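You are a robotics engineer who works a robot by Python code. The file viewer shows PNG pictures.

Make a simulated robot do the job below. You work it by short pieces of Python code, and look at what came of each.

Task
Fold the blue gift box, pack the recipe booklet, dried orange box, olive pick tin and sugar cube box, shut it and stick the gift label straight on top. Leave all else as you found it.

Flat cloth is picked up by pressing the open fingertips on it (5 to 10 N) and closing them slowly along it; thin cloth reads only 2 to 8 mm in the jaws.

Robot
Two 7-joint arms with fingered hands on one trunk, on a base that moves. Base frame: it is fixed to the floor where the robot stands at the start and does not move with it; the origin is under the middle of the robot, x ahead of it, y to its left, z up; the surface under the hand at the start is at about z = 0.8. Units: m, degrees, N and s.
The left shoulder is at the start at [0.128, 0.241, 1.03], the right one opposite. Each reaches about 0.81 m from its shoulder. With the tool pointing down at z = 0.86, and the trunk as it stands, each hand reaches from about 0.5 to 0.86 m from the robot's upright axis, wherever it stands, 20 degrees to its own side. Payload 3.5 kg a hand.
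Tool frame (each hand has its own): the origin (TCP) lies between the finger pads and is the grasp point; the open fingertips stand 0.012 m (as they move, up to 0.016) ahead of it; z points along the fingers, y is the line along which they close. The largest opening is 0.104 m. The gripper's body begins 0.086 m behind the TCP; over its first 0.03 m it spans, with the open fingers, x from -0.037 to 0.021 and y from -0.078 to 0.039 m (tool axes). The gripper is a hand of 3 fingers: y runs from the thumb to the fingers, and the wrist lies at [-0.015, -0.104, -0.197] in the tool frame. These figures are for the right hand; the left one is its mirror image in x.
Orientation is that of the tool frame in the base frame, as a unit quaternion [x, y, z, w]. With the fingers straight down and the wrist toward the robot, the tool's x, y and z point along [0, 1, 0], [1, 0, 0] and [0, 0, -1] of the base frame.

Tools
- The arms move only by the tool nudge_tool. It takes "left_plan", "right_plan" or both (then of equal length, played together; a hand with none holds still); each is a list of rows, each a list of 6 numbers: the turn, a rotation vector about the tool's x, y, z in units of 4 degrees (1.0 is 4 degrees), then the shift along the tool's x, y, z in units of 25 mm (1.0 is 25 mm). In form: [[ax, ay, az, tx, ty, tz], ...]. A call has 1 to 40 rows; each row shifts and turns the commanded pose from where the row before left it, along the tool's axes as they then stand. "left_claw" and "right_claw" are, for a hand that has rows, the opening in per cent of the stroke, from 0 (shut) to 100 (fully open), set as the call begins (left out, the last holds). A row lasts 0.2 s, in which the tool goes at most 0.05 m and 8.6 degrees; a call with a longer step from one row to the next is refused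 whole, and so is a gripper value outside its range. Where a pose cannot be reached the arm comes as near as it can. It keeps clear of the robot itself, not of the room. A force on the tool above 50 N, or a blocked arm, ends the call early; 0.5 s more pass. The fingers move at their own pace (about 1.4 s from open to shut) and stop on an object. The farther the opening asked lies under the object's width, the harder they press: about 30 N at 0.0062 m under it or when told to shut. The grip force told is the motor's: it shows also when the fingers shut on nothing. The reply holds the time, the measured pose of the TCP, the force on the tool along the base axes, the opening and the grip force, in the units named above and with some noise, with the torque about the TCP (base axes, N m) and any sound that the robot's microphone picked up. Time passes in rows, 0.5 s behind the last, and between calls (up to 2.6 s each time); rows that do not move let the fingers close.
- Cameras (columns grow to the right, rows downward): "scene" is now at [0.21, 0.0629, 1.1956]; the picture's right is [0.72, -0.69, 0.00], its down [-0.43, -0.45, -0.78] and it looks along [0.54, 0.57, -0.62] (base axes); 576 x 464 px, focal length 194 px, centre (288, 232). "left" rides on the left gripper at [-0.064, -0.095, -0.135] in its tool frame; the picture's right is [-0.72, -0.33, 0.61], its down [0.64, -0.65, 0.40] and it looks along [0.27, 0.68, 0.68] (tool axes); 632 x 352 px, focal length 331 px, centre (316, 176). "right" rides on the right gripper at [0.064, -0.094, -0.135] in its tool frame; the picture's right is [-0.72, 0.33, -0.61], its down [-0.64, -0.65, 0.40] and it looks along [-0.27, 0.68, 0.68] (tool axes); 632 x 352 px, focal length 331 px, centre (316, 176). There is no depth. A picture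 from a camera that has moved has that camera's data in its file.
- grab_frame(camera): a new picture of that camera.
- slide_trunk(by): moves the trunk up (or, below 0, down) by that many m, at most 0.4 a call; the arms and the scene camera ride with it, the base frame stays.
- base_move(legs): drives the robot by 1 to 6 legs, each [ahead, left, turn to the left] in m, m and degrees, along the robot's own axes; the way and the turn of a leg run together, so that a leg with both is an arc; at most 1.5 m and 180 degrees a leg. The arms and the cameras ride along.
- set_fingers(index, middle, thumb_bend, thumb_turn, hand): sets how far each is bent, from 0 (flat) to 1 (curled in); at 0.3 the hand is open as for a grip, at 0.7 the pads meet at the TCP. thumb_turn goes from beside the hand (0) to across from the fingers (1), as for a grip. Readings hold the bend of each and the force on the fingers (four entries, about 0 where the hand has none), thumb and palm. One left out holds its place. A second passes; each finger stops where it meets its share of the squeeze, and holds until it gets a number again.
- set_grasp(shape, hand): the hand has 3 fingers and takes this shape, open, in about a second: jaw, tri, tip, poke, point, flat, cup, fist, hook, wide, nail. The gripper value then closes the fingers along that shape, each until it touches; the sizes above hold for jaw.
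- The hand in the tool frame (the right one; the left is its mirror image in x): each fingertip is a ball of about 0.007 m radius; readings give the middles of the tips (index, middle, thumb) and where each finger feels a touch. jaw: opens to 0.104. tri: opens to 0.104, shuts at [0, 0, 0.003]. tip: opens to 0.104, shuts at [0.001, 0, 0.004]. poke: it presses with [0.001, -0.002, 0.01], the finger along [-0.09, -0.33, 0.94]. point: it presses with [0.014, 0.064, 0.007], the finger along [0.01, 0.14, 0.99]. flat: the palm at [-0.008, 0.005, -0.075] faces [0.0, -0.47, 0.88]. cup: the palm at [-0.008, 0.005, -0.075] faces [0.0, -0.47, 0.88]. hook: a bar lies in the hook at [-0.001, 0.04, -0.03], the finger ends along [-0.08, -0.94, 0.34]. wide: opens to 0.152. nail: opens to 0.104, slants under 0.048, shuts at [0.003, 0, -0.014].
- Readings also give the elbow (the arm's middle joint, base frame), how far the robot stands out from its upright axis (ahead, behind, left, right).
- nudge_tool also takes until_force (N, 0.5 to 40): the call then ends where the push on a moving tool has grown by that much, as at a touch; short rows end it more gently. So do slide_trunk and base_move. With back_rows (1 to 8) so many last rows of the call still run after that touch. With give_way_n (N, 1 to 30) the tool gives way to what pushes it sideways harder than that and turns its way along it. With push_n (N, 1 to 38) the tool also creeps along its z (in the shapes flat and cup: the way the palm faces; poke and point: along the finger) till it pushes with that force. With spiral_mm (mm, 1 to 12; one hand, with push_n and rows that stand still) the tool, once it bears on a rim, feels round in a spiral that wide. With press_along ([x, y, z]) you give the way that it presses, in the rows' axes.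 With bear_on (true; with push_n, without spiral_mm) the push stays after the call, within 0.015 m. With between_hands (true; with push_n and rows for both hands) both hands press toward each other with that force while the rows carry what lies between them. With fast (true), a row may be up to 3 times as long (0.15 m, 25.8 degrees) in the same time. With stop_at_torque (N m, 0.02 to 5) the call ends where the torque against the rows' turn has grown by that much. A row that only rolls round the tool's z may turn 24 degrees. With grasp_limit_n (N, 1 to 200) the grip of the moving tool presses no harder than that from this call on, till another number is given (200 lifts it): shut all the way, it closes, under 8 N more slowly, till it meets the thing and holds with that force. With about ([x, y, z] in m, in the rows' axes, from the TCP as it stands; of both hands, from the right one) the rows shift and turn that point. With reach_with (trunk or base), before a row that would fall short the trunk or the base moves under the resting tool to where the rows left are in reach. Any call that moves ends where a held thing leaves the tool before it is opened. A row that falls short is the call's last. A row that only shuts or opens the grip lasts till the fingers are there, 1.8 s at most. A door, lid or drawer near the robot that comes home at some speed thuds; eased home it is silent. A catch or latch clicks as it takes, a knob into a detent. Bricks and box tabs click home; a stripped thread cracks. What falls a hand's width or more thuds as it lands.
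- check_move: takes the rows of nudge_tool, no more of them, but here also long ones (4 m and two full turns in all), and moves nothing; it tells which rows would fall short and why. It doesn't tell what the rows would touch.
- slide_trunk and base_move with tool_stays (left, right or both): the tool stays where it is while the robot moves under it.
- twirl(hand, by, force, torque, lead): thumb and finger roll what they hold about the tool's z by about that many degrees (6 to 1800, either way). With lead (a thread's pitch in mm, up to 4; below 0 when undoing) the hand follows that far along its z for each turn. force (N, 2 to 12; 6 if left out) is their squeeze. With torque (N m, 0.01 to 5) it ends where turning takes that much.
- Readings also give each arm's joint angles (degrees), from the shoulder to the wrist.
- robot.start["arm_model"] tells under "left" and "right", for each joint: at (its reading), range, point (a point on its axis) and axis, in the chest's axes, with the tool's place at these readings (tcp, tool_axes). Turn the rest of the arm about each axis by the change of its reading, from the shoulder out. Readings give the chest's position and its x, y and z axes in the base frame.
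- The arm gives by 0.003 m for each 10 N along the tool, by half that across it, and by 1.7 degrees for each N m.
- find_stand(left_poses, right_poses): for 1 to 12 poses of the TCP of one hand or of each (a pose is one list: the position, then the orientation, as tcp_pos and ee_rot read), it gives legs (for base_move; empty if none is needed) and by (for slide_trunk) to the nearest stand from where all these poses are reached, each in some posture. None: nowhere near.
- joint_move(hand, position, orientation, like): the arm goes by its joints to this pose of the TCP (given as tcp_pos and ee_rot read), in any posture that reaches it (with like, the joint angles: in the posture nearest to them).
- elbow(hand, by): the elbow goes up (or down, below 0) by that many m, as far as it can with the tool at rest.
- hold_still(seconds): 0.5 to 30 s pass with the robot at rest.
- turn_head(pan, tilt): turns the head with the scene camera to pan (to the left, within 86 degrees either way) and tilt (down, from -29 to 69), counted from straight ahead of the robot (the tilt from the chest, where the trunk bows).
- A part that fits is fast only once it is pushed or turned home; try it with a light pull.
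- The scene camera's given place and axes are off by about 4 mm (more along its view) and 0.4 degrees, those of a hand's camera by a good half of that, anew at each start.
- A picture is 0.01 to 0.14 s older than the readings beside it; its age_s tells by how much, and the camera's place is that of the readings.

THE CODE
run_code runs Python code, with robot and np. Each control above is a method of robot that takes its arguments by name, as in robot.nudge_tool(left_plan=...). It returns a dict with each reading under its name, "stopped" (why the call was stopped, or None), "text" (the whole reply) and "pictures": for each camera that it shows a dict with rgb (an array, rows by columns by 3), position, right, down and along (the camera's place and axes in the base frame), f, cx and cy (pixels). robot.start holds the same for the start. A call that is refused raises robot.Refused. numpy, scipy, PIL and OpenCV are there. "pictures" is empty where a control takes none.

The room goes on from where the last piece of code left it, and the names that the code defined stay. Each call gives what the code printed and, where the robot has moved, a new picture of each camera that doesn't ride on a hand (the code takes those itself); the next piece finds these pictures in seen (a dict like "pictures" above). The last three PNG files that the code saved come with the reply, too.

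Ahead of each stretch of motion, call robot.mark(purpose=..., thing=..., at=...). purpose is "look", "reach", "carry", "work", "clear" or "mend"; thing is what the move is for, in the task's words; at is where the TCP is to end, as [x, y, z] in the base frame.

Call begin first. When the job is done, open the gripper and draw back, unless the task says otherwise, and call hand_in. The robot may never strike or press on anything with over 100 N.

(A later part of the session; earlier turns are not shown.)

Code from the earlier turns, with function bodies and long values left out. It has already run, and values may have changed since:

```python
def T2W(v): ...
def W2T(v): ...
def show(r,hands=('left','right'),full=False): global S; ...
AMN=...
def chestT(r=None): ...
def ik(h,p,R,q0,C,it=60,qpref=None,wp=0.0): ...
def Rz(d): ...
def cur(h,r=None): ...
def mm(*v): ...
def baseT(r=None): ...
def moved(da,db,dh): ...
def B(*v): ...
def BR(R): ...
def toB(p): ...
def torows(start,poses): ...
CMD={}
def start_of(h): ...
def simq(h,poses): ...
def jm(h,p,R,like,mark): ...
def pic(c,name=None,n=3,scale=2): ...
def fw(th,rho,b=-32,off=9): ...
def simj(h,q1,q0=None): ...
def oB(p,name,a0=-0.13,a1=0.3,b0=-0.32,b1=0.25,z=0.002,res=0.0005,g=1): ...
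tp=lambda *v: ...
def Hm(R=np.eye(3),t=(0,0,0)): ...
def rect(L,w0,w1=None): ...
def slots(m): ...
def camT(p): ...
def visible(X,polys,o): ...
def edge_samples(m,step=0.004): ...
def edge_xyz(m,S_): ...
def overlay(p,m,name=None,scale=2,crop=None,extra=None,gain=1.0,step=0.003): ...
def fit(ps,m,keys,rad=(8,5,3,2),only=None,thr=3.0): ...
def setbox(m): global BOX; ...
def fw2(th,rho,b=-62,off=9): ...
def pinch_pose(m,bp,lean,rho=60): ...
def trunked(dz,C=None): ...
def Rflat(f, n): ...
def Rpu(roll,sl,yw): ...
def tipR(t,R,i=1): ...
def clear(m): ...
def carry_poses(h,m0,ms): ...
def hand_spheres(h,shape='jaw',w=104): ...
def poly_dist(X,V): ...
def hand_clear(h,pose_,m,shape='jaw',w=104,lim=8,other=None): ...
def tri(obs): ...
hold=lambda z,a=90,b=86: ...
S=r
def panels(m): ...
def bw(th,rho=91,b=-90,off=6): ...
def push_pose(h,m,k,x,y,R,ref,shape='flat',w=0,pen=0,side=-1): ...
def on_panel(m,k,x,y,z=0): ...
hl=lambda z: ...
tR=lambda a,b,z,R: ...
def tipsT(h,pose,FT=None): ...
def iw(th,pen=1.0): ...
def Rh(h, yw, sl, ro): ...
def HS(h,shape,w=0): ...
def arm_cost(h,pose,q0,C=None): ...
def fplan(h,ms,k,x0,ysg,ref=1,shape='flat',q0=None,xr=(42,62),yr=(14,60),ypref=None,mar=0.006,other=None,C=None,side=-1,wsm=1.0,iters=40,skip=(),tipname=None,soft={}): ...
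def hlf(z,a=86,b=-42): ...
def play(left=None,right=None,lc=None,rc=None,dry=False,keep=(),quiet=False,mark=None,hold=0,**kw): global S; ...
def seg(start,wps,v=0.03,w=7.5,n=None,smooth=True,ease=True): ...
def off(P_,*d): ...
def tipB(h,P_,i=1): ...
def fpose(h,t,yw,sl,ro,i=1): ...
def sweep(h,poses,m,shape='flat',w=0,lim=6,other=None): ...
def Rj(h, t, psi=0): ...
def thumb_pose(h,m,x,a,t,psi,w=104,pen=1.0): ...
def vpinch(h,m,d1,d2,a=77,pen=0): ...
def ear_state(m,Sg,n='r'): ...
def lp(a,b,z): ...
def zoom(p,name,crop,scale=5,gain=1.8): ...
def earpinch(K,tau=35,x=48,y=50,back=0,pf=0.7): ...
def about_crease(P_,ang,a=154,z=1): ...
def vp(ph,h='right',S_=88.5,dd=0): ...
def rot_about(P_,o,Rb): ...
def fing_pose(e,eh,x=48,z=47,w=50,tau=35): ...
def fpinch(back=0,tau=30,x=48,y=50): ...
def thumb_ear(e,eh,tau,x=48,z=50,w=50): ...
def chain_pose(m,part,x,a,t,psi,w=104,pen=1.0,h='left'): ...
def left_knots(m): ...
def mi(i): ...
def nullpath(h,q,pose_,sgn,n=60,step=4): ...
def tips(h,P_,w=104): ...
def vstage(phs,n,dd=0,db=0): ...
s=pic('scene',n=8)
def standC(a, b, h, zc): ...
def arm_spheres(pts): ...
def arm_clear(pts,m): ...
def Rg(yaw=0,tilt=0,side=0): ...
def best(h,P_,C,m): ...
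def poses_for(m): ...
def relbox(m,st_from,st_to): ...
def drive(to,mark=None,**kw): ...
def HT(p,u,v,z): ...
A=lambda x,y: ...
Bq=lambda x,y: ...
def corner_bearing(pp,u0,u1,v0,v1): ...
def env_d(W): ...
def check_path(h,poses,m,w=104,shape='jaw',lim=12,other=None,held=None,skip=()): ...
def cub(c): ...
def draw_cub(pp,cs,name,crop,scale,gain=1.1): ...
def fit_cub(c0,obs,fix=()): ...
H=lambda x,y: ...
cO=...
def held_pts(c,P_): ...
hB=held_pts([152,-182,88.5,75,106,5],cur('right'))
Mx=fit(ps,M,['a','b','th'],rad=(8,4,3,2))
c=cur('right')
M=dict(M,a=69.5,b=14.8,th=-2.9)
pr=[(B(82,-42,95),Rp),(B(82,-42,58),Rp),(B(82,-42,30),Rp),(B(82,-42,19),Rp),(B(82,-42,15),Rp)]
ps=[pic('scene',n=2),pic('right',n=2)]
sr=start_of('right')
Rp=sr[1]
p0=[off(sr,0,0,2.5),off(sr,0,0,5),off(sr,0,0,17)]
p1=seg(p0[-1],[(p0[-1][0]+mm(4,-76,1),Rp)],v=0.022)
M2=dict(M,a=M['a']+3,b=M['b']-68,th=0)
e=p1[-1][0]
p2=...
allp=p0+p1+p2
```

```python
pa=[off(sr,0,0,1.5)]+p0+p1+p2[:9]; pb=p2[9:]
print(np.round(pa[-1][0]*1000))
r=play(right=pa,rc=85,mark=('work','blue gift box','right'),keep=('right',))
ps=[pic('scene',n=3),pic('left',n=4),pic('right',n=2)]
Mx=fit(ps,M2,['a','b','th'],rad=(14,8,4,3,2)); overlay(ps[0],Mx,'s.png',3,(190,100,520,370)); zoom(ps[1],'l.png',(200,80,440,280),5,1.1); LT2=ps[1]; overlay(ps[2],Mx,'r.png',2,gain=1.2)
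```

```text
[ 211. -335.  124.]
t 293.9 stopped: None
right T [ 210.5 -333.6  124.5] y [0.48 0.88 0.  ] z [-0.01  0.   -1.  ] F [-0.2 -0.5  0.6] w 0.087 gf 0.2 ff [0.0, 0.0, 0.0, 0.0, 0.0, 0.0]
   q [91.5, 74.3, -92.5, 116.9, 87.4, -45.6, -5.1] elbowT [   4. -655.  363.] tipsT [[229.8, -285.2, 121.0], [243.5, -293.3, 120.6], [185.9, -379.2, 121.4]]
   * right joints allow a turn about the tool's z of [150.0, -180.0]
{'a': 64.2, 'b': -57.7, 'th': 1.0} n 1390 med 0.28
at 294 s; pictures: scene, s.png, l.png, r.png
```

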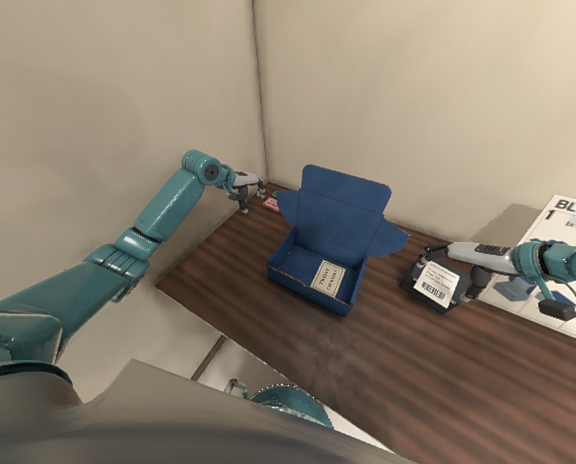

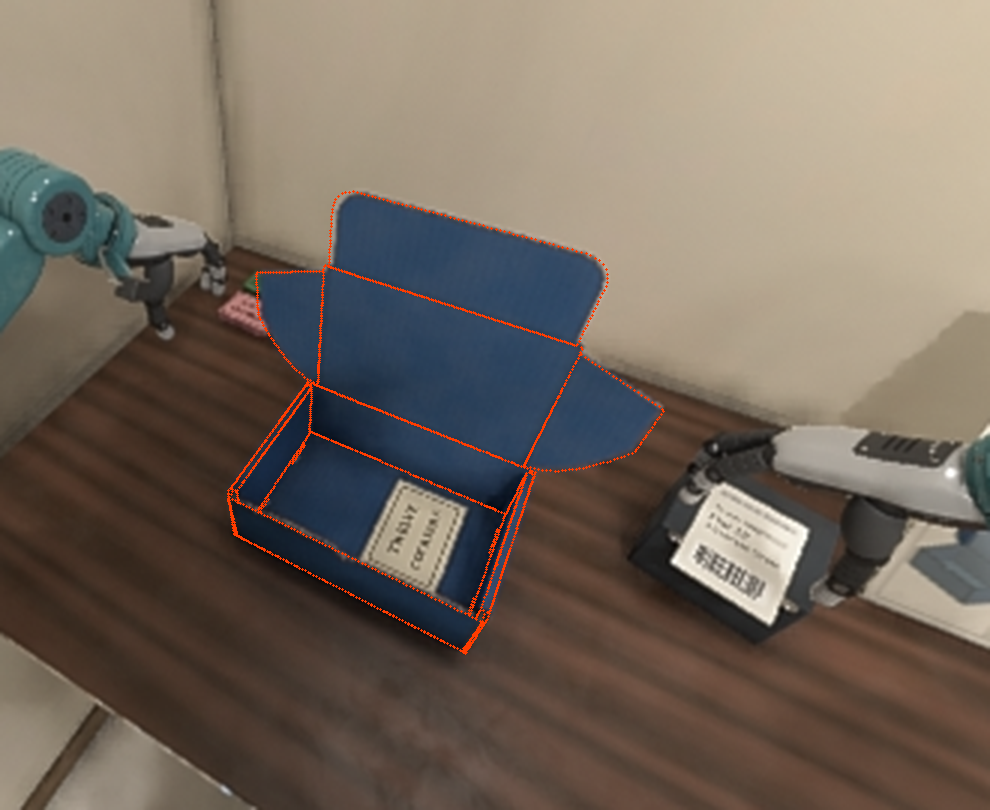

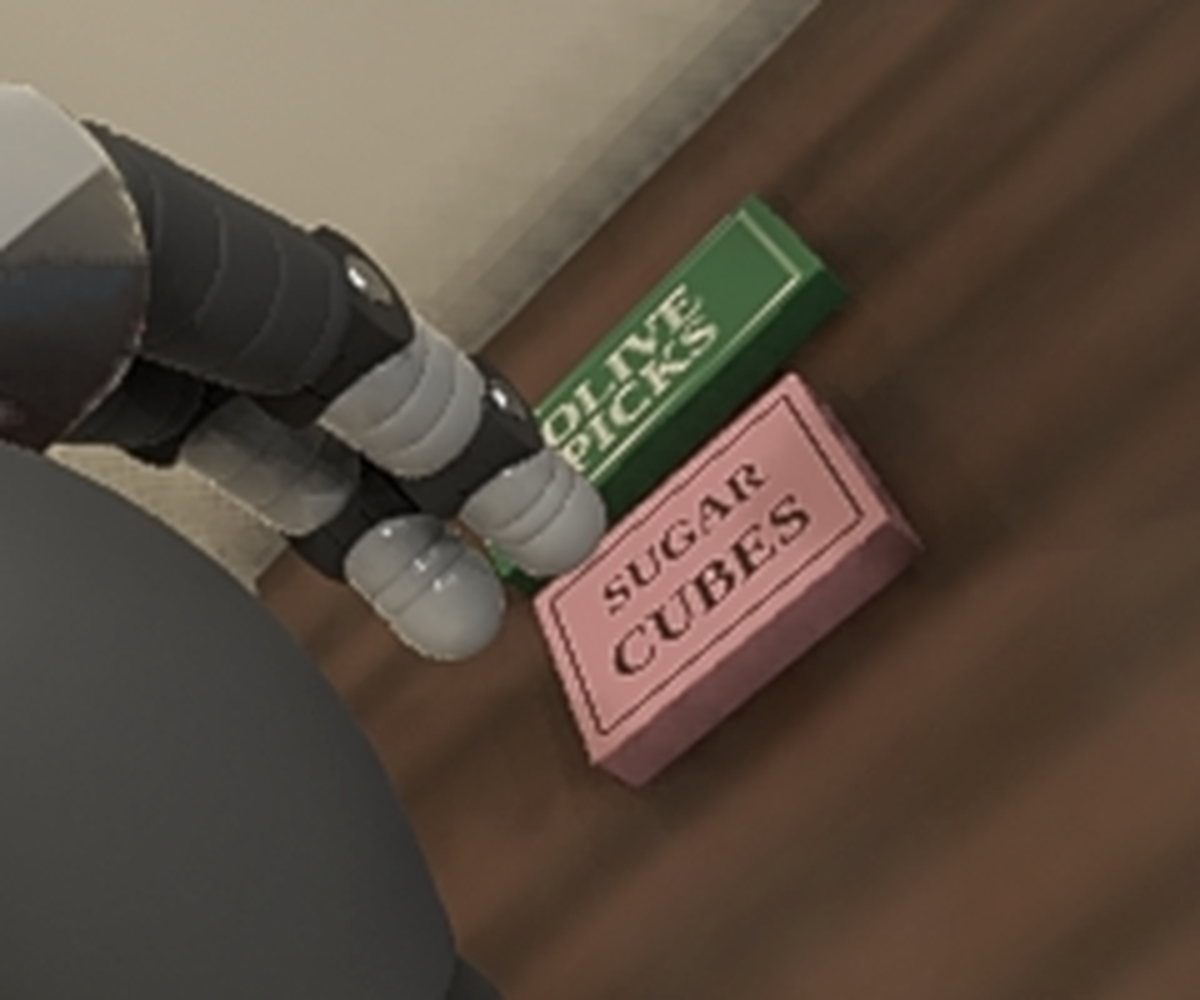

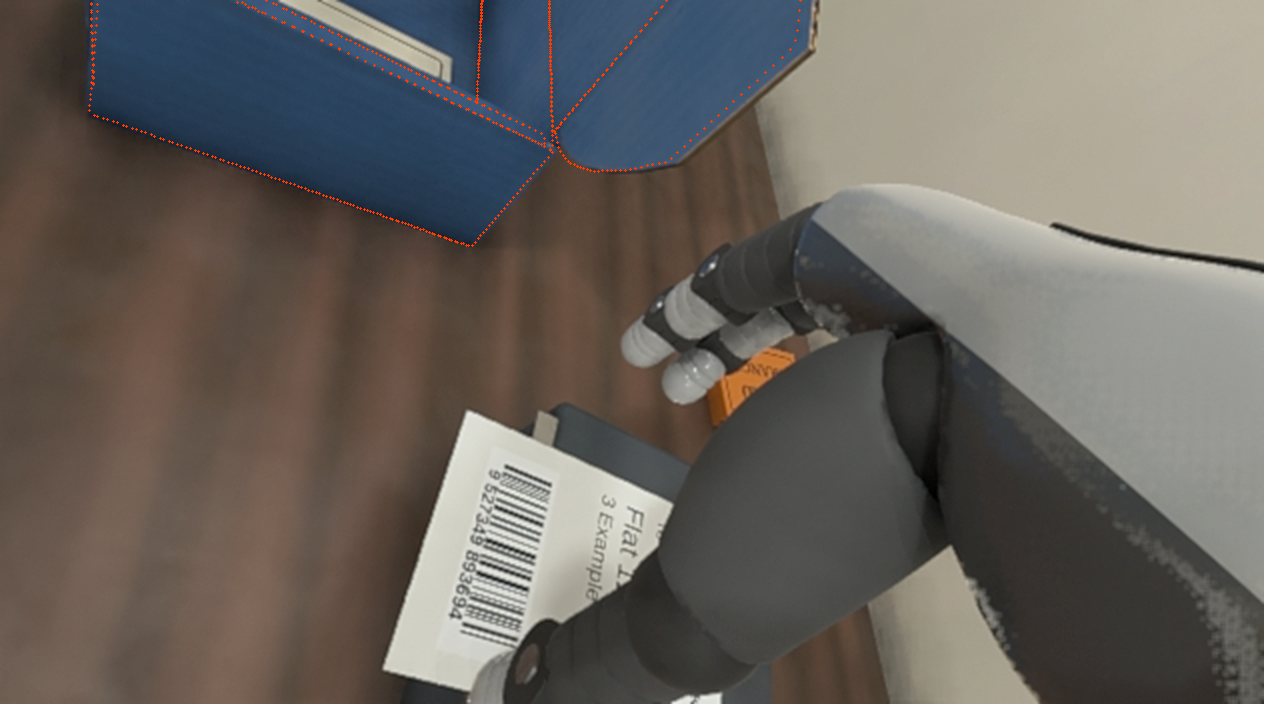

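```python
LB1=ps[2]; SC3=ps[0]; M=dict(Mx); setbox(M)
sr=start_of('right')
pr=seg(sr,[(mm(335,-335,122),Rg(28)),(mm(408,-235,108),Rg(10)),(mm(418,-203,60),Rg(5.5)),(mm(419,-202.5,36),Rg(5.5))],v=0.045,w=8)
check_path('right',pr,M,92,lim=12)
r=play(right=pr,rc=90,mark=('reach','dried orange box','right'),keep=('right',))
RO=pic('right',n=3); draw_cub(RO,[cO],'r.png',(0,0,632,352),2)
```

```text
right model: err 0.0000 q [ 85.  21. -94.  55.  52. -52.  60.] elbow [ 122. -415.  307.] wrist [ 316. -228.  233.]
t 296.6 stopped: None
right T [ 419.4 -201.9   35.6] y [ 1.   0.1 -0. ] z [-0.  0. -1.] F [ 0.5 -0.7  0.4] w 0.0922 gf 0.1 ff [0.0, 0.0, 0.0, 0.0, 0.0, 0.0]
   q [85.2, 20.9, -95.1, 54.4, 53.3, -51.0, 59.1] elbowT [ 121. -413.  307.] tipsT [[472.9, -190.9, 31.6], [473.9, -207.4, 32.0], [364.4, -207.2, 32.4]]
   * right joints allow a turn about the tool's z of [40.0, -30.0]
at 297 s; pictures: scene, r.png
```

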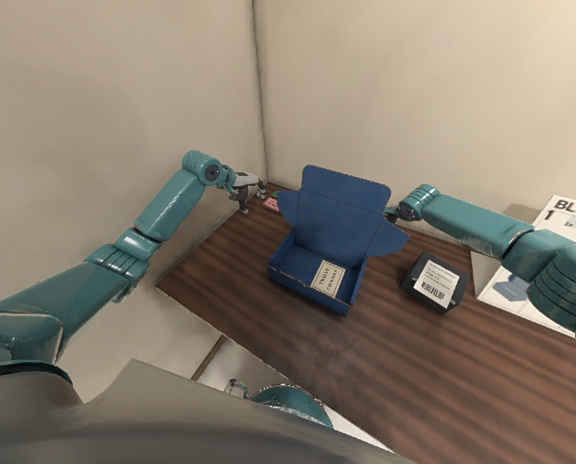

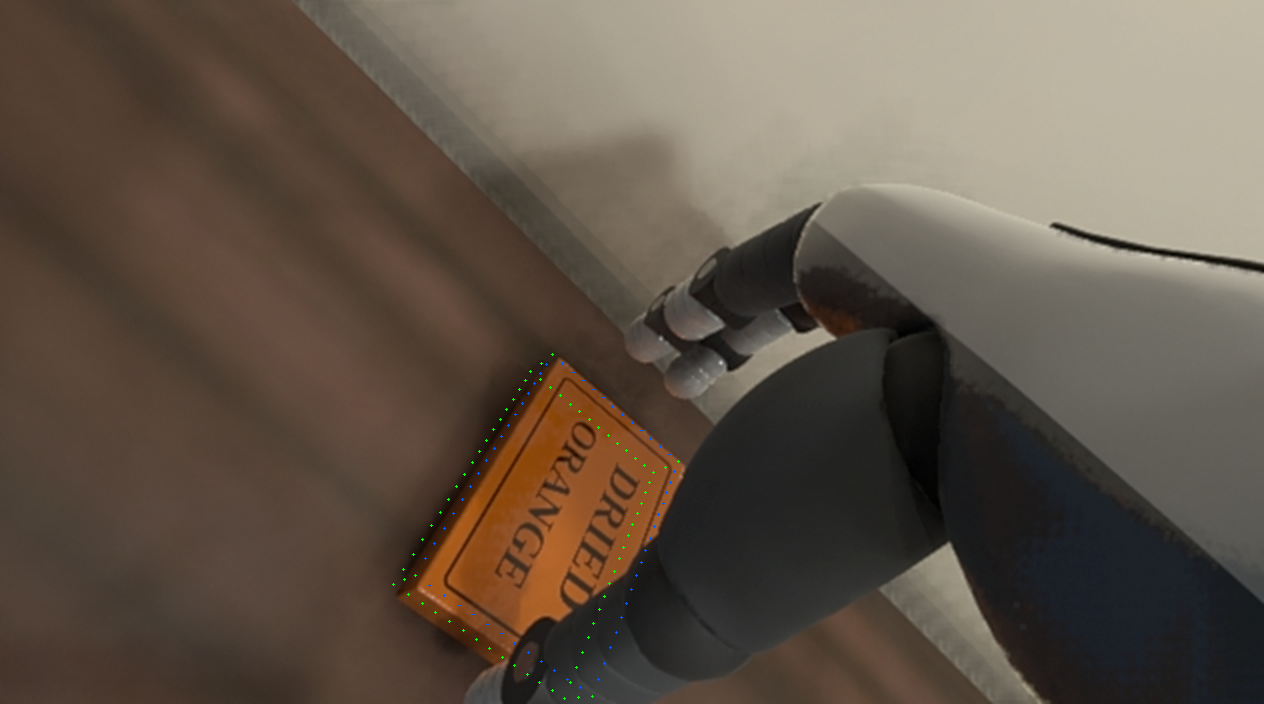

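```python
sr=start_of('right'); G=(mm(418.5,-204.5,13.8),Rg(5.5))
r=play(right=seg(sr,[G],n=3),mark=('reach','dried orange box','right'),keep=('right',),quiet=True)
r=play(right=[G]*5,rc=0,grasp_limit_n=16,mark=('reach','dried orange box','right'),keep=('right',))
hO=held_pts([418.5,-205.5,5.5,78.4,56.3,13.4],cur('right'))
Rp=BR(Rg(90))
pr=[(G[0]+mm(0,0,6),G[1])]; pr+=seg(pr[-1],[(mm(416,-206,60),Rg(5.5)),(mm(406,-238,116),Rg(10)),(mm(335,-335,128),Rg(28)),(mm(195,-335,130),Rg(68)),(B(80,-160,130),Rz(-4)@Rp),(B(80,-56,126),Rp),(B(80,-44,100),Rp)],v=0.045,w=8)
print(len(pr)); check_path('right',pr,M,78,held=hO,lim=12)
print([np.round(toB(mm(*HT(SC3,190+x/3,100+y/3,9.3)))) for x,y in ((399,480),(467,508),(437,592))])
RO=pic('right',n=1); zoom(RO,'r.png',(130,100,430,352),3,1.1)
```

```text
t 299.7 stopped: None
right T [ 419.8 -203.9   13.5] y [ 1.   0.1 -0. ] z [-0.  0. -1.] F [-0.1  0.2  0.1] w 0.0741 gf 15.4 ff [9.8, 5.0, 0.0, 0.1, 14.6, 0.1]
   q [82.9, 19.8, -95.1, 51.7, 52.0, -48.6, 59.1] elbowT [ 117. -407.  297.] tipsT [[462.8, -193.8, 9.3], [464.3, -210.9, 9.1], [374.8, -208.4, 10.8]]
   * left_mean force [-0.06, 0.04, -0.06]
   * right_mean force [0.26, -0.13, -0.01]
   * right_touch [[0.005, 0.0401, 0.0041], [-0.0113, 0.039, 0.0036], [0.0001, -0.0401, 0.0026]]
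   * right joints allow a turn about the tool's z of [40.0, -30.0]
19
right model: err 0.0000 q [ 90.  34. -95. 105.  85. -46.  -6.] elbow [ 118. -478.  338.] wrist [ 162. -204.  299.]
  0 [ 418. -204.   20.] {'env-indextip': 8, 'held-env': 6}
[array([136.,  -2.,   8.]), array([137., -76.,   8.]), array([ 37., -79.,   8.])]
at 300 s; pictures: scene, r.png
```

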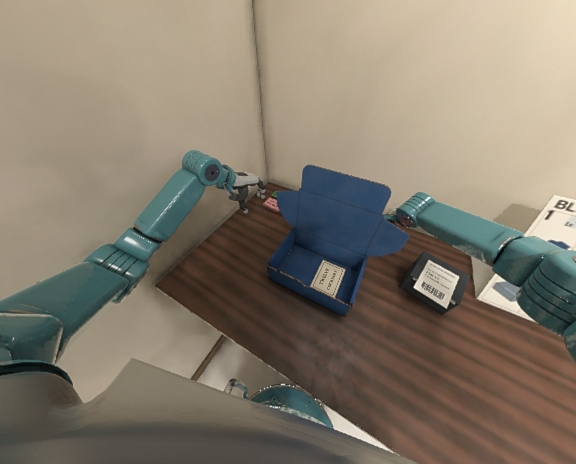

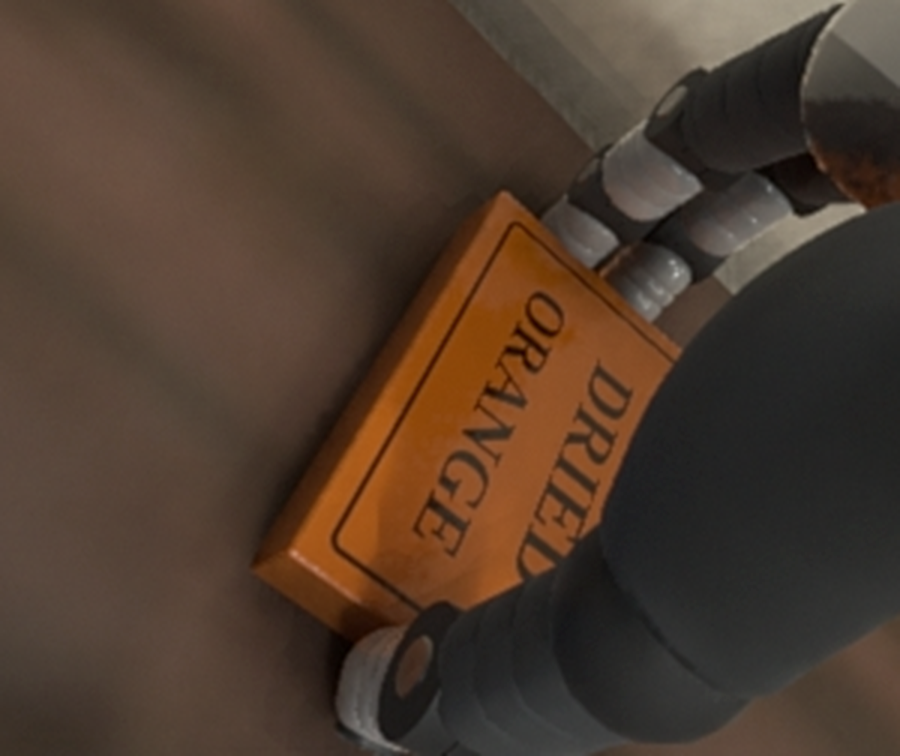

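```python
pr=[(G[0]+mm(0,0,6),G[1])]; pr+=seg(pr[-1],[(mm(416,-206,60),Rg(5.5)),(mm(406,-238,116),Rg(10)),(mm(335,-335,128),Rg(28)),(mm(195,-335,130),Rg(68)),(B(80,-160,130),Rz(-4)@Rp),(B(80,-54,128),Rp),(B(80,-41,104),Rp),(B(80,-41,40),Rp)],v=0.045,w=8)
pr+=[(B(80,-41,26),Rp),(B(80,-41,21),Rp),(B(80,-41,19.5),Rp)]
check_path('right',pr,M,78,held=hO,lim=10)
r=play(right=pr,mark=('carry','dried orange box','right'),keep=('right',))
ps=[pic('scene',n=2),pic('right',n=2)]
Mx=fit(ps,M,['a','b','th'],rad=(8,4,3,2)); overlay(ps[1],Mx,'r.png',2,gain=1.2)
```

```text
right model: err 0.0000 q [ 82.  31. -99.  98.  79. -39.  -9.] elbow [ 112. -465.  297.] wrist [ 162. -201.  218.]
  0 [ 418. -204.   20.] {'env-indextip': 8, 'held-env': 6}
  21 [145. -97.  22.] {'base-indextip': 8, 'held-env': 8, 'held-base': 6}
  22 [145. -97.  21.] {'env-indextip': 9, 'base-indextip': 6, 'held-env': 7, 'held-base': 4}
t 304.5 stopped: None
right T [146.5 -95.7  24. ] y [-0.01  1.    0.  ] z [ 0.  0. -1.] F [ 0.5 -1.5  5.6] w 0.0733 gf 15.9 ff [9.5, 4.9, 0.0, 0.0, 15.2, 0.0]
   q [82.7, 30.5, -99.0, 97.8, 78.8, -38.6, -8.3] elbowT [ 115. -466.  300.] tipsT [[140.3, -51.9, 19.9], [157.4, -51.9, 19.8], [147.1, -140.8, 21.1]]
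   * right_touch [[0.0062, 0.0394, 0.0041], [-0.0117, 0.0385, 0.0044], [0.0002, -0.0392, 0.0027]]
   * right joints allow a turn about the tool's z of [180.0, -150.0]
{'a': 66.1, 'b': -59.0, 'th': 1.4} n 1212 med 0.26
at 305 s; pictures: scene, r.png
```

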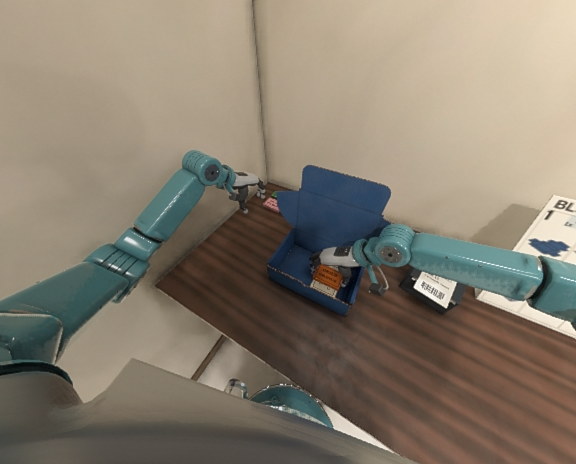

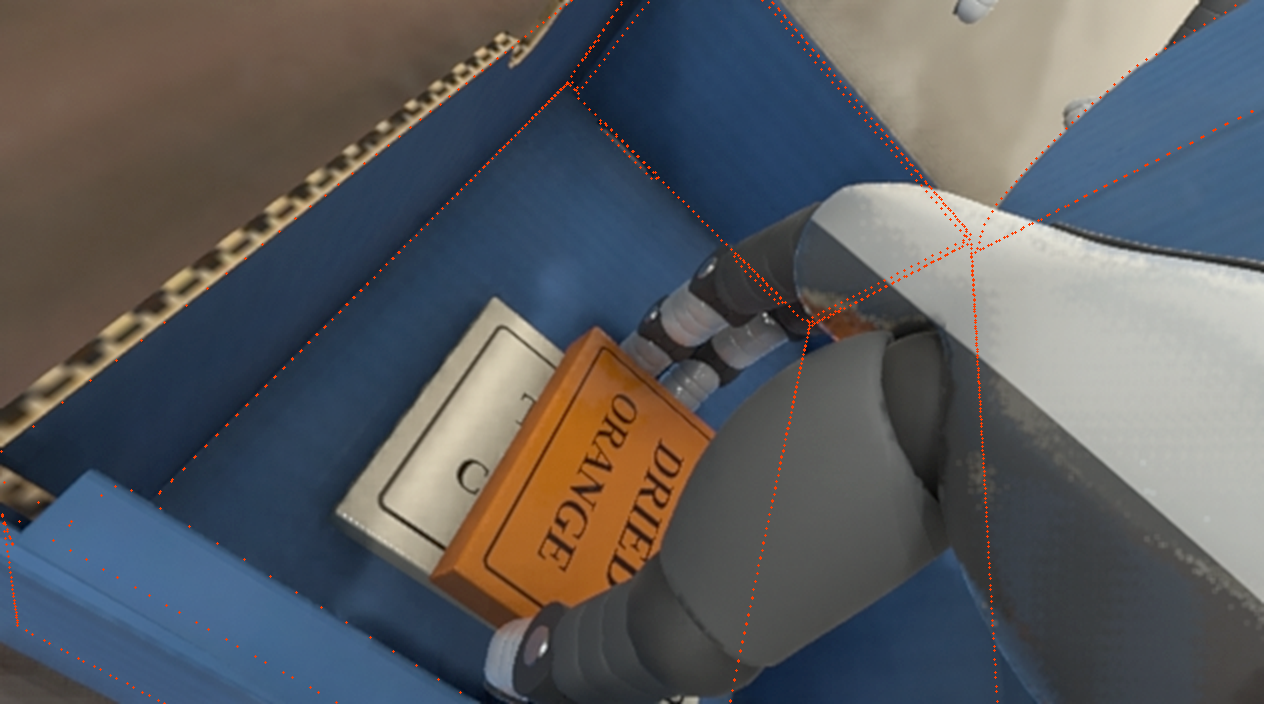

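```python
M=dict(M,a=65,b=-58.3,th=1.2); setbox(M)
Z5=lambda x,y:(200+x/5,80+y/5); Z16=lambda x,y:(265+x/16,145+y/16)
cS=fit_cub([355,226,0,55,75,16],[(LT2,1,*Z5(791,373),1),(LT2,2,*Z5(893,514),1),(LT2,3,*Z5(591,765),1),(LT2,0,*Z5(533,599),1),(LT2,6,*Z5(922,548),1),(LT2,7,*Z5(638,789),1)])
cT=fit_cub([424,221,0,40,105,12],[(LT2,1,*Z5(752,194),1),(LT2,2,*Z5(823,268),1),(LT2,6,*Z5(849,296),1),(LT2,7,*Z5(528,593),.7),(LT2,3,*Z5(503,572),.4),(s,0,*Z16(440,288),.5)])
draw_cub(LT2,[cS,cT],'l.png',(260,100,410,250),7); draw_cub(s,[cS,cT],'s.png',(265,145,325,190),16)
print(np.round(cub(cS)[:4]*1000),np.round(cub(cT)[:4]*1000))
print('table back',[HT(LT2,*Z5(*x),1.3)[:2] for x in ((820,0),(480,350),(255,585))])
```

```text
[355.6 231.8  -3.1  49.9  75.3  12.8] res [ 0.1 -0.4 -0.8  0.3  0.6 -0.1  0.   0.3  0.7 -0.1 -0.5 -0. ]
[419.8 223.8  -0.7  39.3  99.4  10.1] res [ 0.3 -0.3 -0.2  0.3 -0.3 -0.2  0.4  0.2 -0.1  0.2 -0.2 -0.2]
[[383. 268.  14.]
 [379. 193.  14.]
 [329. 195.  14.]
 [333. 271.  14.]] [[440. 273.  11.]
 [439. 174.  11.]
 [400. 174.  11.]
 [401. 274.  11.]]
table back [array([495.1, 128.8]), array([493.1, 257.1]), array([490.3, 350.9])]
at 305 s; pictures: l.png, s.png
```

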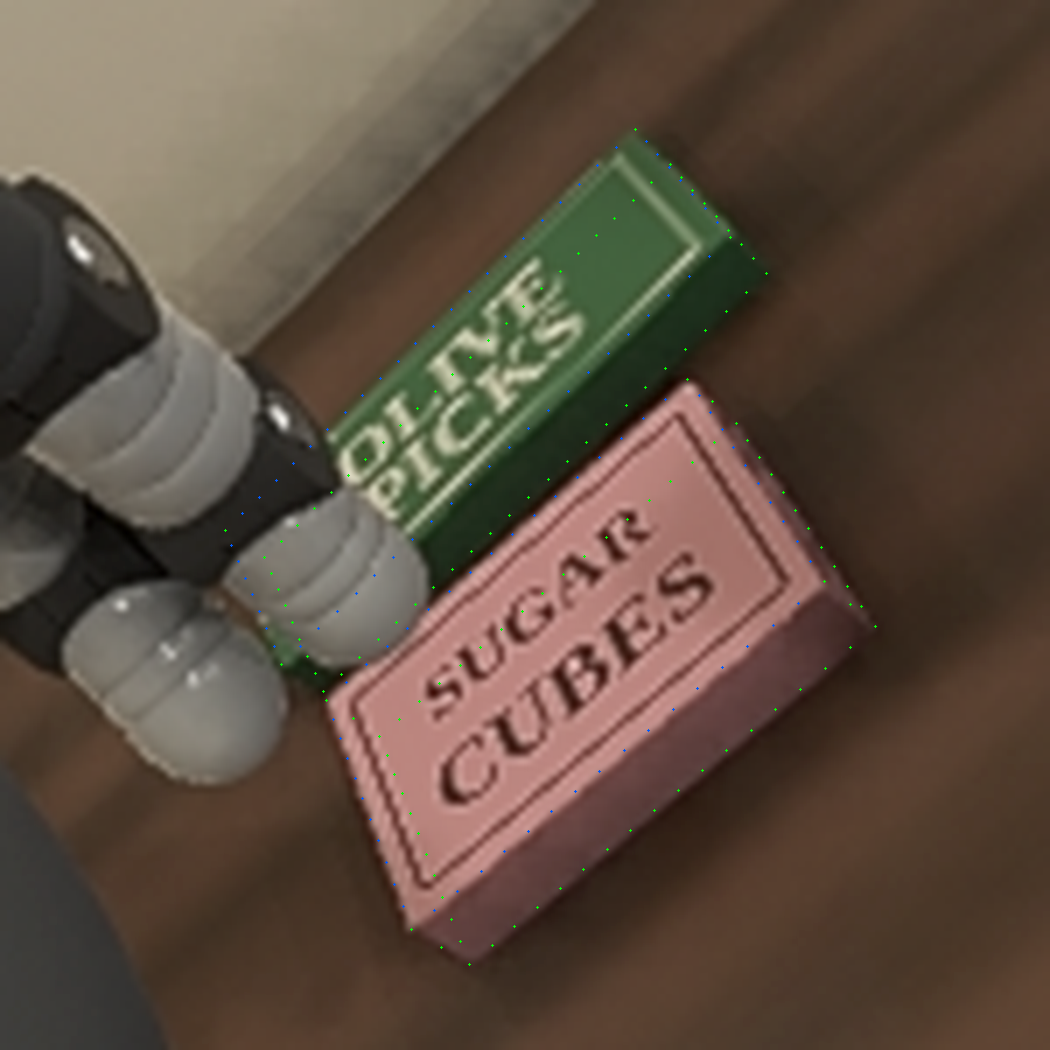

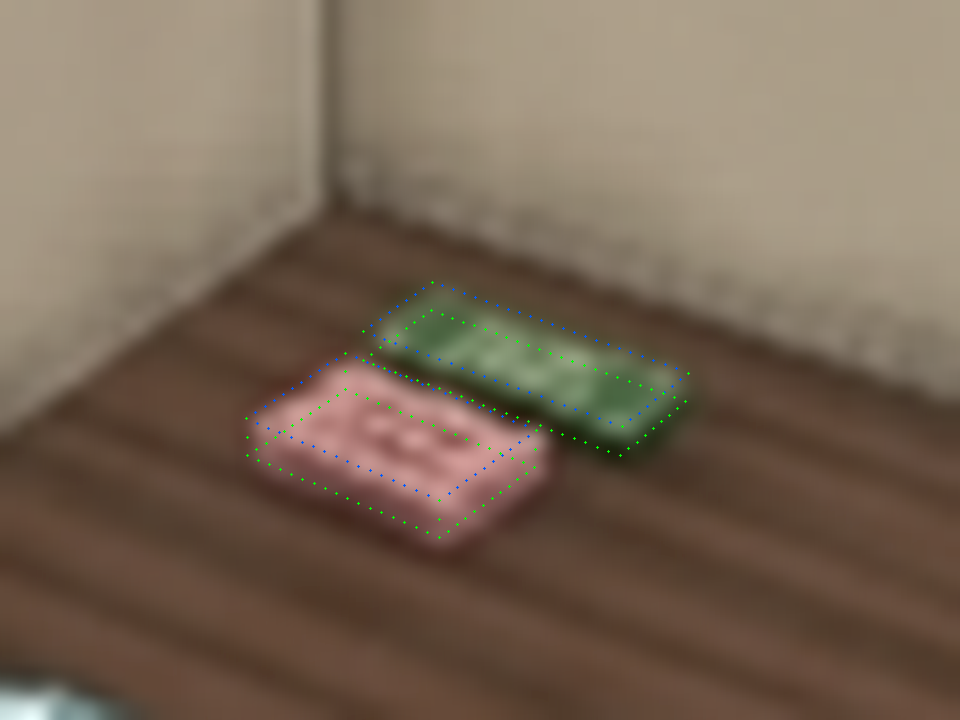

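```python
sr=start_of('right'); sl=start_of('left'); Rp=sr[1]
pr=[off(sr,0,0,1.5),off(sr,0,0,3),off(sr,0,0,6)]; pr+=seg(pr[-1],[(sr[0]+mm(0,2,100),Rp),(mm(125,-200,165),Rg(70,5)),(mm(120,-250,185),Rg(55,10))],v=0.04)
w2=(mm(305,223,92),Rg(-2,6)); pl=seg(sl,[w2],n=len(pr))
check_path('right',pr,M,90,lim=8); check_path('left',pl,M,46,lim=15)
def sim_drive(to,poses,q0=None,n=10,zc=None):
    bt,hd=baseT(); c0,R0=chestT(); out={}
    for h,P_ in poses.items():
        q=np.array(q0[h]); 
        for t in np.linspace(0,1,n+1)[1:]:
            C=moved((to[0]/1000-bt[0])*t,(to[1]/1000-bt[1])*t,(to[2]-hd)*t); q,e,pts=ik(h,P_[0],P_[1],q,C,20)
        print(h,np.round(q),round(e,4),'elbow',np.round(pts[3]*1000),arm_clear(pts,M)); out[h]=q
    return out,C
q0={'left':simq('left',pl)[-1][0],'right':simq('right',pr)[-1][0]}
ST2=(-307,-195,-14)
qq,C2=sim_drive(ST2,{'left':pl[-1],'right':pr[-1]},q0)
def simC(h,poses,q,C,m,every=3):
    rg=AMN[h]['rg']; w=0
    for i,P_ in enumerate(poses):
        q,e,pts=ik(h,P_[0],P_[1],q,C,20); ac=arm_clear(pts,m); mg=np.minimum(q-rg[:,0],rg[:,1]-q).min()
        if i%every==0 or i==len(poses)-1 or e>0.002: print('  ',i,np.round(P_[0]*1000),np.round(q),round(e,3),'el',np.round(pts[3]*1000),ac,int(mg))
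    return q
GT=(mm(419.8,223,13.5),Rg(-0.7)); RL=BR(Rg(-90))
path=seg(w2,[(mm(415,223,60),GT[1]),GT,(mm(415,223,70),GT[1]),(mm(300,222,112),Rg(-8)),(mm(160,205,124),Rg(-55)),(B(72,150,126),Rz(8)@RL),(B(72,62,124),RL),(B(72,55,18),RL)],v=0.045,w=8)
q=simC('left',path,qq['left'],C2,M,2)
```

```text
right model: err 0.0103 q [ 95.  73. -91. 144.  56. -50.  44.] elbow [  10. -647.  371.] wrist [  58. -372.  361.]
  0 [145. -97.  22.] {'base-middletip': 7}
  10 [ 121. -241.  181.] {'j4': 142}
  11 [ 120. -250.  185.] {'j4': 144}
left model: err 0.0000 q [ 60.  23. -28.  64.  39. -63.  -4.] elbow [-92. 219. 222.] wrist [181. 242. 277.]
left model: err 0.0000 q [ 60.  23. -28.  64.  39. -63.  -4.] elbow [-92. 219. 222.] wrist [181. 242. 277.]
right model: err 0.0103 q [ 95.  73. -91. 144.  56. -50.  44.] elbow [  10. -647.  371.] wrist [  58. -372.  361.]
left [  6.  61.  13.  94.  54. -59.  11.] 0.0 elbow [-94. 274. 238.] (11, 101)
right [ 97.  28. -92. 116.  69. -44.  27.] 0.0 elbow [ -53. -629.  371.] (262, 227)
   0 [329. 223.  91.] [ 17.  61.   4.  88.  54. -59.   9.] 0.0 el [-69. 266. 242.] (19, 97) 56
   2 [411. 223.  67.] [ 52.  49. -16.  53.  50. -59.  -6.] 0.0 el [ 27. 199. 249.] (60, 69) 51
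   4 [418. 223.  45.] [ 55.  46. -17.  45.  50. -56. -10.] 0.0 el [ 39. 184. 250.] (60, 57) 43
   6 [363. 223.  99.] [ 39.  59. -10.  73.  57. -65.  -1.] 0.0 el [-17. 242. 253.] (43, 103) 49
   8 [286. 222. 114.] [  5.  72.  11.  92.  71. -60.   1.] 0.0 el [-90. 293. 286.] (-8, 132) 51
   10 [231. 219. 119.] [-15.  67.  33.  99.  82. -66. -19.] 0.0 el [-131.  299.  274.] (-14, 163) 45
   12 [185. 213. 122.] [-20.  62.  43. 102.  89. -75. -37.] 0.0 el [-155.  296.  258.] (-11, 186) 39
   14 [155. 200. 125.] [-21.  61.  45. 103.  96. -82. -51.] 0.0 el [-159.  296.  257.] (-11, 191) 32
   16 [137. 129. 127.] [-19.  65.  36. 112. 101. -81. -53.] 0.0 el [-144.  299.  267.] (-13, 147) 32
   18 [135.  46. 127.] [ -5.  78.  11. 118. 106. -68. -51.] 0.0 el [-96. 304. 316.] (-18, 91) 26
   20 [136.  -1.  82.] [ 18.  70. -17. 117.  97. -67. -49.] 0.0 el [-69. 281. 273.] (4, 45) 27
   22 [136.  -2.  19.] [ 15.  65. -21. 111.  91. -63. -55.] 0.0 el [-75. 269. 243.] (15, 25) 32
at 305 s; pictures: none, as the robot has not moved
```

```python
pr=[off(sr,0,0,1.5),off(sr,0,0,3),off(sr,0,0,6)]; pr+=seg(pr[-1],[(sr[0]+mm(0,2,100),Rp),(mm(140,-215,150),Rg(82,2))],v=0.04)
pl=seg(sl,[w2],n=len(pr)); check_path('right',pr,M,90,lim=8)
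q0={'left':simq('left',pl)[-1][0],'right':simq('right',pr)[-1][0]}
NP=nullpath('left',q0['left'],pl[-1],-1,20,4)
for k in (3,6,9):
    print('== elbow',np.round(NP[k][2][3]*1000),np.round(NP[k][0]))
    qq,C2=sim_drive(ST2,{'left':pl[-1]},{'left':NP[k][0]})
    q=simC('left',path,qq['left'],C2,M,4)
```

```text
right model: err 0.0000 q [ 95.  59. -93. 124.  87. -47.  -3.] elbow [  63. -596.  366.] wrist [ 139. -327.  344.]
  0 [145. -97.  22.] {'base-middletip': 7}
left model: err 0.0000 q [ 60.  23. -28.  64.  39. -63.  -4.] elbow [-92. 219. 222.] wrist [181. 242. 277.]
right model: err 0.0000 q [ 95.  59. -93. 124.  87. -47.  -3.] elbow [  63. -596.  366.] wrist [ 139. -327.  344.]
== elbow [-86. 196. 209.] [ 58.  17. -17.  64.  32. -67.  -9.]
left [ 14.  46.  22.  94.  44. -71.  -1.] 0.0 elbow [-81. 227. 181.] (57, 101)
   0 [329. 223.  91.] [ 21.  47.  16.  88.  44. -71.  -2.] 0.0 el [-57. 223. 190.] (57, 95) 44
   4 [418. 223.  45.] [ 53.  41.  -3.  45.  39. -60. -15.] 0.0 el [ 43. 167. 237.] (60, 47) 43
   8 [286. 222. 114.] [ 15.  54.  20.  92.  57. -78.  -8.] 0.0 el [-75. 250. 213.] (34, 132) 37
   12 [185. 213. 122.] [ -5.  52.  41. 102.  80. -88. -38.] 0.0 el [-138.  267.  209.] (5, 186) 26
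   16 [137. 129. 127.] [ -5.  55.  34. 112.  93. -94. -51.] 0.0 el [-134.  271.  216.] (13, 147) 20
   20 [136.  -1.  82.] [ 13.  52.   0. 117.  86. -86. -49.] 0.0 el [-81. 241. 197.] (44, 45) 27
   22 [136.  -2.  19.] [  9.  48.  -3. 111.  80. -82. -56.] 0.0 el [-98. 228. 175.] (56, 25) 32
== elbow [-81. 178. 202.] [ 57.  13.  -9.  64.  26. -69. -14.]
left [ 19.  38.  28.  94.  38. -78.  -9.] 0.0 elbow [-67. 193. 157.] (57, 99)
   0 [329. 223.  91.] [ 25.  39.  23.  88.  37. -77.  -9.] 0.0 el [-45. 190. 168.] (57, 89) 38
   4 [418. 223.  45.] [ 54.  37.   7.  45.  31. -63. -19.] 0.0 el [ 47. 154. 230.] (60, 40) 43
   8 [286. 222. 114.] [ 21.  44.  26.  92.  48. -87. -15.] 0.0 el [-58. 216. 182.] (41, 126) 28
   12 [185. 213. 122.] [  3.  46.  42. 102.  73. -97. -40.] 0.0 el [-121.  243.  183.] (5, 186) 18
   16 [137. 129. 127.] [   1.   49.   34.  112.   89. -101.  -51.] 0.0 el [-125.  252.  193.] (32, 147) 13
   20 [136.  -1.  82.] [ 14.  42.   7. 117.  80. -97. -50.] 0.0 el [-83. 206. 160.] (79, 45) 17
   22 [136.  -2.  19.] [  9.  36.   6. 111.  73. -94. -59.] 0.0 el [-106.  187.  137.] (75, 25) 21
== elbow [-74. 159. 199.] [ 56.   8.  -1.  64.  20. -71. -19.]
left [ 25.  31.  33.  94.  32. -83. -16.] 0.0 elbow [-51. 160. 143.] (57, 94)
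   0 [329. 223.  91.] [ 30.  32.  30.  88.  30. -81. -16.] 0.0 el [-30. 159. 156.] (58, 82) 33
   4 [418. 223.  45.] [ 55.  33.  16.  45.  24. -64. -23.] 0.0 el [ 52. 140. 226.] (60, 32) 43
   8 [286. 222. 114.] [ 27.  37.  32.  92.  39. -93. -22.] 0.0 el [-40. 183. 165.] (41, 116) 21
   12 [185. 213. 122.] [   9.   42.   43.  102.   68. -103.  -42.] 0.0 el [-106.  224.  167.] (5, 183) 12
   16 [137. 129. 127.] [   4.   46.   35.  111.   86. -106.  -52.] 0.0 el [-117.  238.  178.] (46, 147) 9
   20 [136.  -1.  82.] [  15.   36.   10.  117.   76. -104.  -51.] 0.0 el [-82. 182. 142.] (80, 45) 11
   22 [136.  -2.  19.] [  11.   29.   11.  111.   67. -101.  -62.] 0.0 el [-108.  155.  117.] (56, 25) 13
at 305 s; pictures: none, as the robot has not moved
```

```python
NP=nullpath('left',S['left_joint angles'],cur('left'),-1,20,4)
path=seg(w2,[(mm(415,223,60),GT[1]),GT,(mm(415,223,70),GT[1]),(mm(310,212,112),Rg(-5)),(mm(195,188,124),Rg(-28)),(B(76,170,126),Rz(28)@RL),(B(72,66,124),RL),(B(72,55,18),RL)],v=0.045,w=8)
for k in (5,):
    print('== elbow',np.round(NP[k][2][3]*1000),np.round(NP[k][0]),np.round(W2T(S['left_elbow'])*1000))
    q=simC('left',pl,NP[k][0],chestT(),M,10)
    qq,C2=sim_drive(ST2,{'left':pl[-1]},{'left':q})
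    q=simC('left',path,qq['left'],C2,M,2)
```

```text
== elbow [-146.  213.  166.] [ 44.  23.  -9.  91.  35. -79.  -8.] [-161.  257.  191.]
   0 [233. 220. 111.] [ 45.  22.  -9.  90.  34. -78.  -7.] 0.0 el [-141.  211.  168.] (56, 144) 36
   9 [305. 223.  92.] [ 57.  15. -14.  64.  30. -68. -11.] 0.0 el [-84. 189. 206.] (57, 101) 38
left [ 16.  43.  24.  94.  42. -74.  -4.] 0.0 elbow [-76. 213. 170.] (57, 101)
   0 [329. 223.  91.] [ 23.  44.  19.  88.  41. -73.  -5.] 0.0 el [-52. 209. 180.] (58, 92) 41
   2 [411. 223.  66.] [ 50.  41.   2.  53.  37. -65. -13.] 0.0 el [ 35. 171. 229.] (60, 55) 49
   4 [418. 223.  47.] [ 53.  40.   1.  46.  36. -62. -16.] 0.0 el [ 45. 162. 234.] (60, 45) 43
   6 [361. 218. 101.] [ 38.  46.   8.  75.  41. -76.  -7.] 0.0 el [ -6. 202. 211.] (60, 86) 38
   8 [277. 207. 117.] [ 16.  49.  23.  97.  52. -83.  -7.] 0.0 el [-75. 235. 194.] (49, 123) 32
   10 [199. 190. 124.] [ -0.  47.  38. 111.  65. -88. -18.] 0.0 el [-131.  246.  184.] (38, 159) 26
   12 [161. 162. 126.] [ -5.  46.  41. 116.  75. -92. -29.] 0.0 el [-149.  249.  183.] (36, 167) 23
   14 [139. 122. 127.] [ -5.  47.  38. 119.  82. -94. -36.] 0.0 el [-146.  252.  187.] (32, 153) 21
   16 [136.  61. 127.] [  3.  51.  23. 120.  86. -93. -39.] 0.0 el [-113.  251.  195.] (33, 113) 21
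   18 [136.   9. 125.] [ 17.  52.   5. 118.  90. -94. -45.] 0.0 el [-70. 240. 202.] (45, 57) 21
   20 [136.  -2.  39.] [ 10.  45.   2. 113.  79. -88. -55.] 0.0 el [-97. 218. 165.] (67, 29) 26
   21 [136.  -2.  19.] [  9.  43.   1. 111.  77. -86. -57.] 0.0 el [-102.  213.  159.] (71, 25) 28
at 305 s; pictures: none, as the robot has not moved
```

```python
robot.mark(purpose='reach',thing='olive pick tin',at=[float(x) for x in T2W(w2[0])])
r=robot.elbow(hand='left',by=-0.026); show(r,('left',))
r=play(left=pl,right=pr,lc=43,rc=88,mark=('clear','dried orange box','right'),keep=('left','right'))
robot.mark(purpose='reach',thing='olive pick tin',at=[float(x) for x in T2W(w2[0])])
r=robot.base_move(legs=[[0,0,ST2[2]-baseT()[1]]],tool_stays='both'); show(r,full=True); CMD.clear(); print(baseT())
ps=[pic('scene',n=3),pic('left',n=4),pic('right',n=2)]
Mx=fit(ps,M,['a','b','th'],rad=(8,4,3,2)); overlay(ps[2],Mx,'r.png',2,gain=1.2); draw_cub(ps[1],[cS,cT],'l.png',(200,80,480,352),4); LT3=ps[1]
```

```text
t 305.4 stopped: None
left T [227.3 221.5 110.9] y [ 0.99 -0.06  0.12] z [ 0.12 -0.01 -0.99] F [ 0.   0.3 -0.1] w 0.0672 gf 0.1 ff [0.1, 0.0, 0.0, 0.0, 0.0, 0.1]
   q [44.3, 24.4, -11.0, 91.5, 35.5, -78.1, -5.1] elbowT [-151.  223.  167.] tipsT [[267.4, 212.4, 112.2], [269.0, 229.9, 111.4], [185.9, 223.2, 103.2]]
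   * right_touch [[0.006, 0.0389, 0.0045], [-0.0111, 0.0396, 0.0026], [-0.0001, -0.0403, 0.0024]]
t 307.9 stopped: None
left T [303.3 226.3  91.5] y [ 0.99 -0.03  0.1 ] z [ 0.1  -0.01 -0.99] F [ 0.9 -0.8  0. ] w 0.0445 gf 0.1 ff [0.1, 0.0, 0.0, 0.0, 0.1, 0.1]
   q [57.6, 16.7, -15.9, 64.4, 31.6, -67.5, -9.9] elbowT [-84. 194. 207.] tipsT [[332.9, 219.1, 89.6], [332.8, 236.6, 91.1], [274.2, 227.0, 85.4]]
right T [ 139.8 -212.7  149.9] y [0.14 0.99 0.03] z [ 0.    0.03 -1.  ] F [ 0.4 -1.3  0.3] w 0.0898 gf 0.0 ff [0.0, 0.0, 0.0, 0.0, 0.1, 0.0]
   q [94.8, 58.4, -92.6, 123.6, 86.9, -47.4, -2.7] elbowT [  63. -592.  364.] tipsT [[141.3, -159.2, 147.5], [158.1, -161.5, 147.4], [131.8, -265.4, 145.3]]
   * left joints allow a turn about the tool's z of [40.0, -90.0]
   * right joints allow a turn about the tool's z of [150.0, -180.0]
t 312.4 stopped: None
left T [305. 224.  90.] y [ 0.99 -0.04  0.1 ] z [ 0.1  -0.01 -0.99] F [0.1 0.8 0.7] w 0.0445 gf 0.0 ff [0.1, 0.1, 0.0, 0.1, 0.0, 0.1]
   q [14.4, 44.0, 24.1, 95.7, 43.1, -73.4, -2.5] elbowT [-78. 221. 172.] tipsT [[334.5, 216.6, 88.2], [334.5, 234.1, 89.7], [275.9, 224.9, 83.9]]
right T [ 140.3 -214.7  150.6] y [0.15 0.99 0.03] z [ 0.    0.03 -1.  ] F [-0.2 -0.6 -0.8] w 0.0898 gf 0.3 ff [0.0, 0.0, 0.1, 0.0, 0.0, 0.0]
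   q [93.8, 14.0, -89.8, 90.7, 100.2, -52.9, -24.0] elbowT [ -13. -561.  353.] tipsT [[142.3, -161.2, 148.0], [159.1, -163.7, 147.9], [131.9, -267.4, 146.2]]
{'trunk travel left (down, up)': [-0.274, 0.48], 'robot x, y, heading': [0.0126, 0.3023, -10.4], 'stands out': [0.551, 0.24, 0.592, 0.341], 'chest position': [0.0663, 0.2923, 1.1799], 'chest axes': [[0.9731, -0.1755, -0.1492], [0.1775, 0.9841, -0.0001], [0.1469, -0.0264, 0.9888]], 'head pan, tilt': [15.0, 47.9]}
(array([-0.306, -0.192,  0.   ]), -14.100000000000001)
{'a': 65.0, 'b': -58.4, 'th': 1.0} n 1997 med 0.29
at 312 s; pictures: scene, r.png, l.png
```

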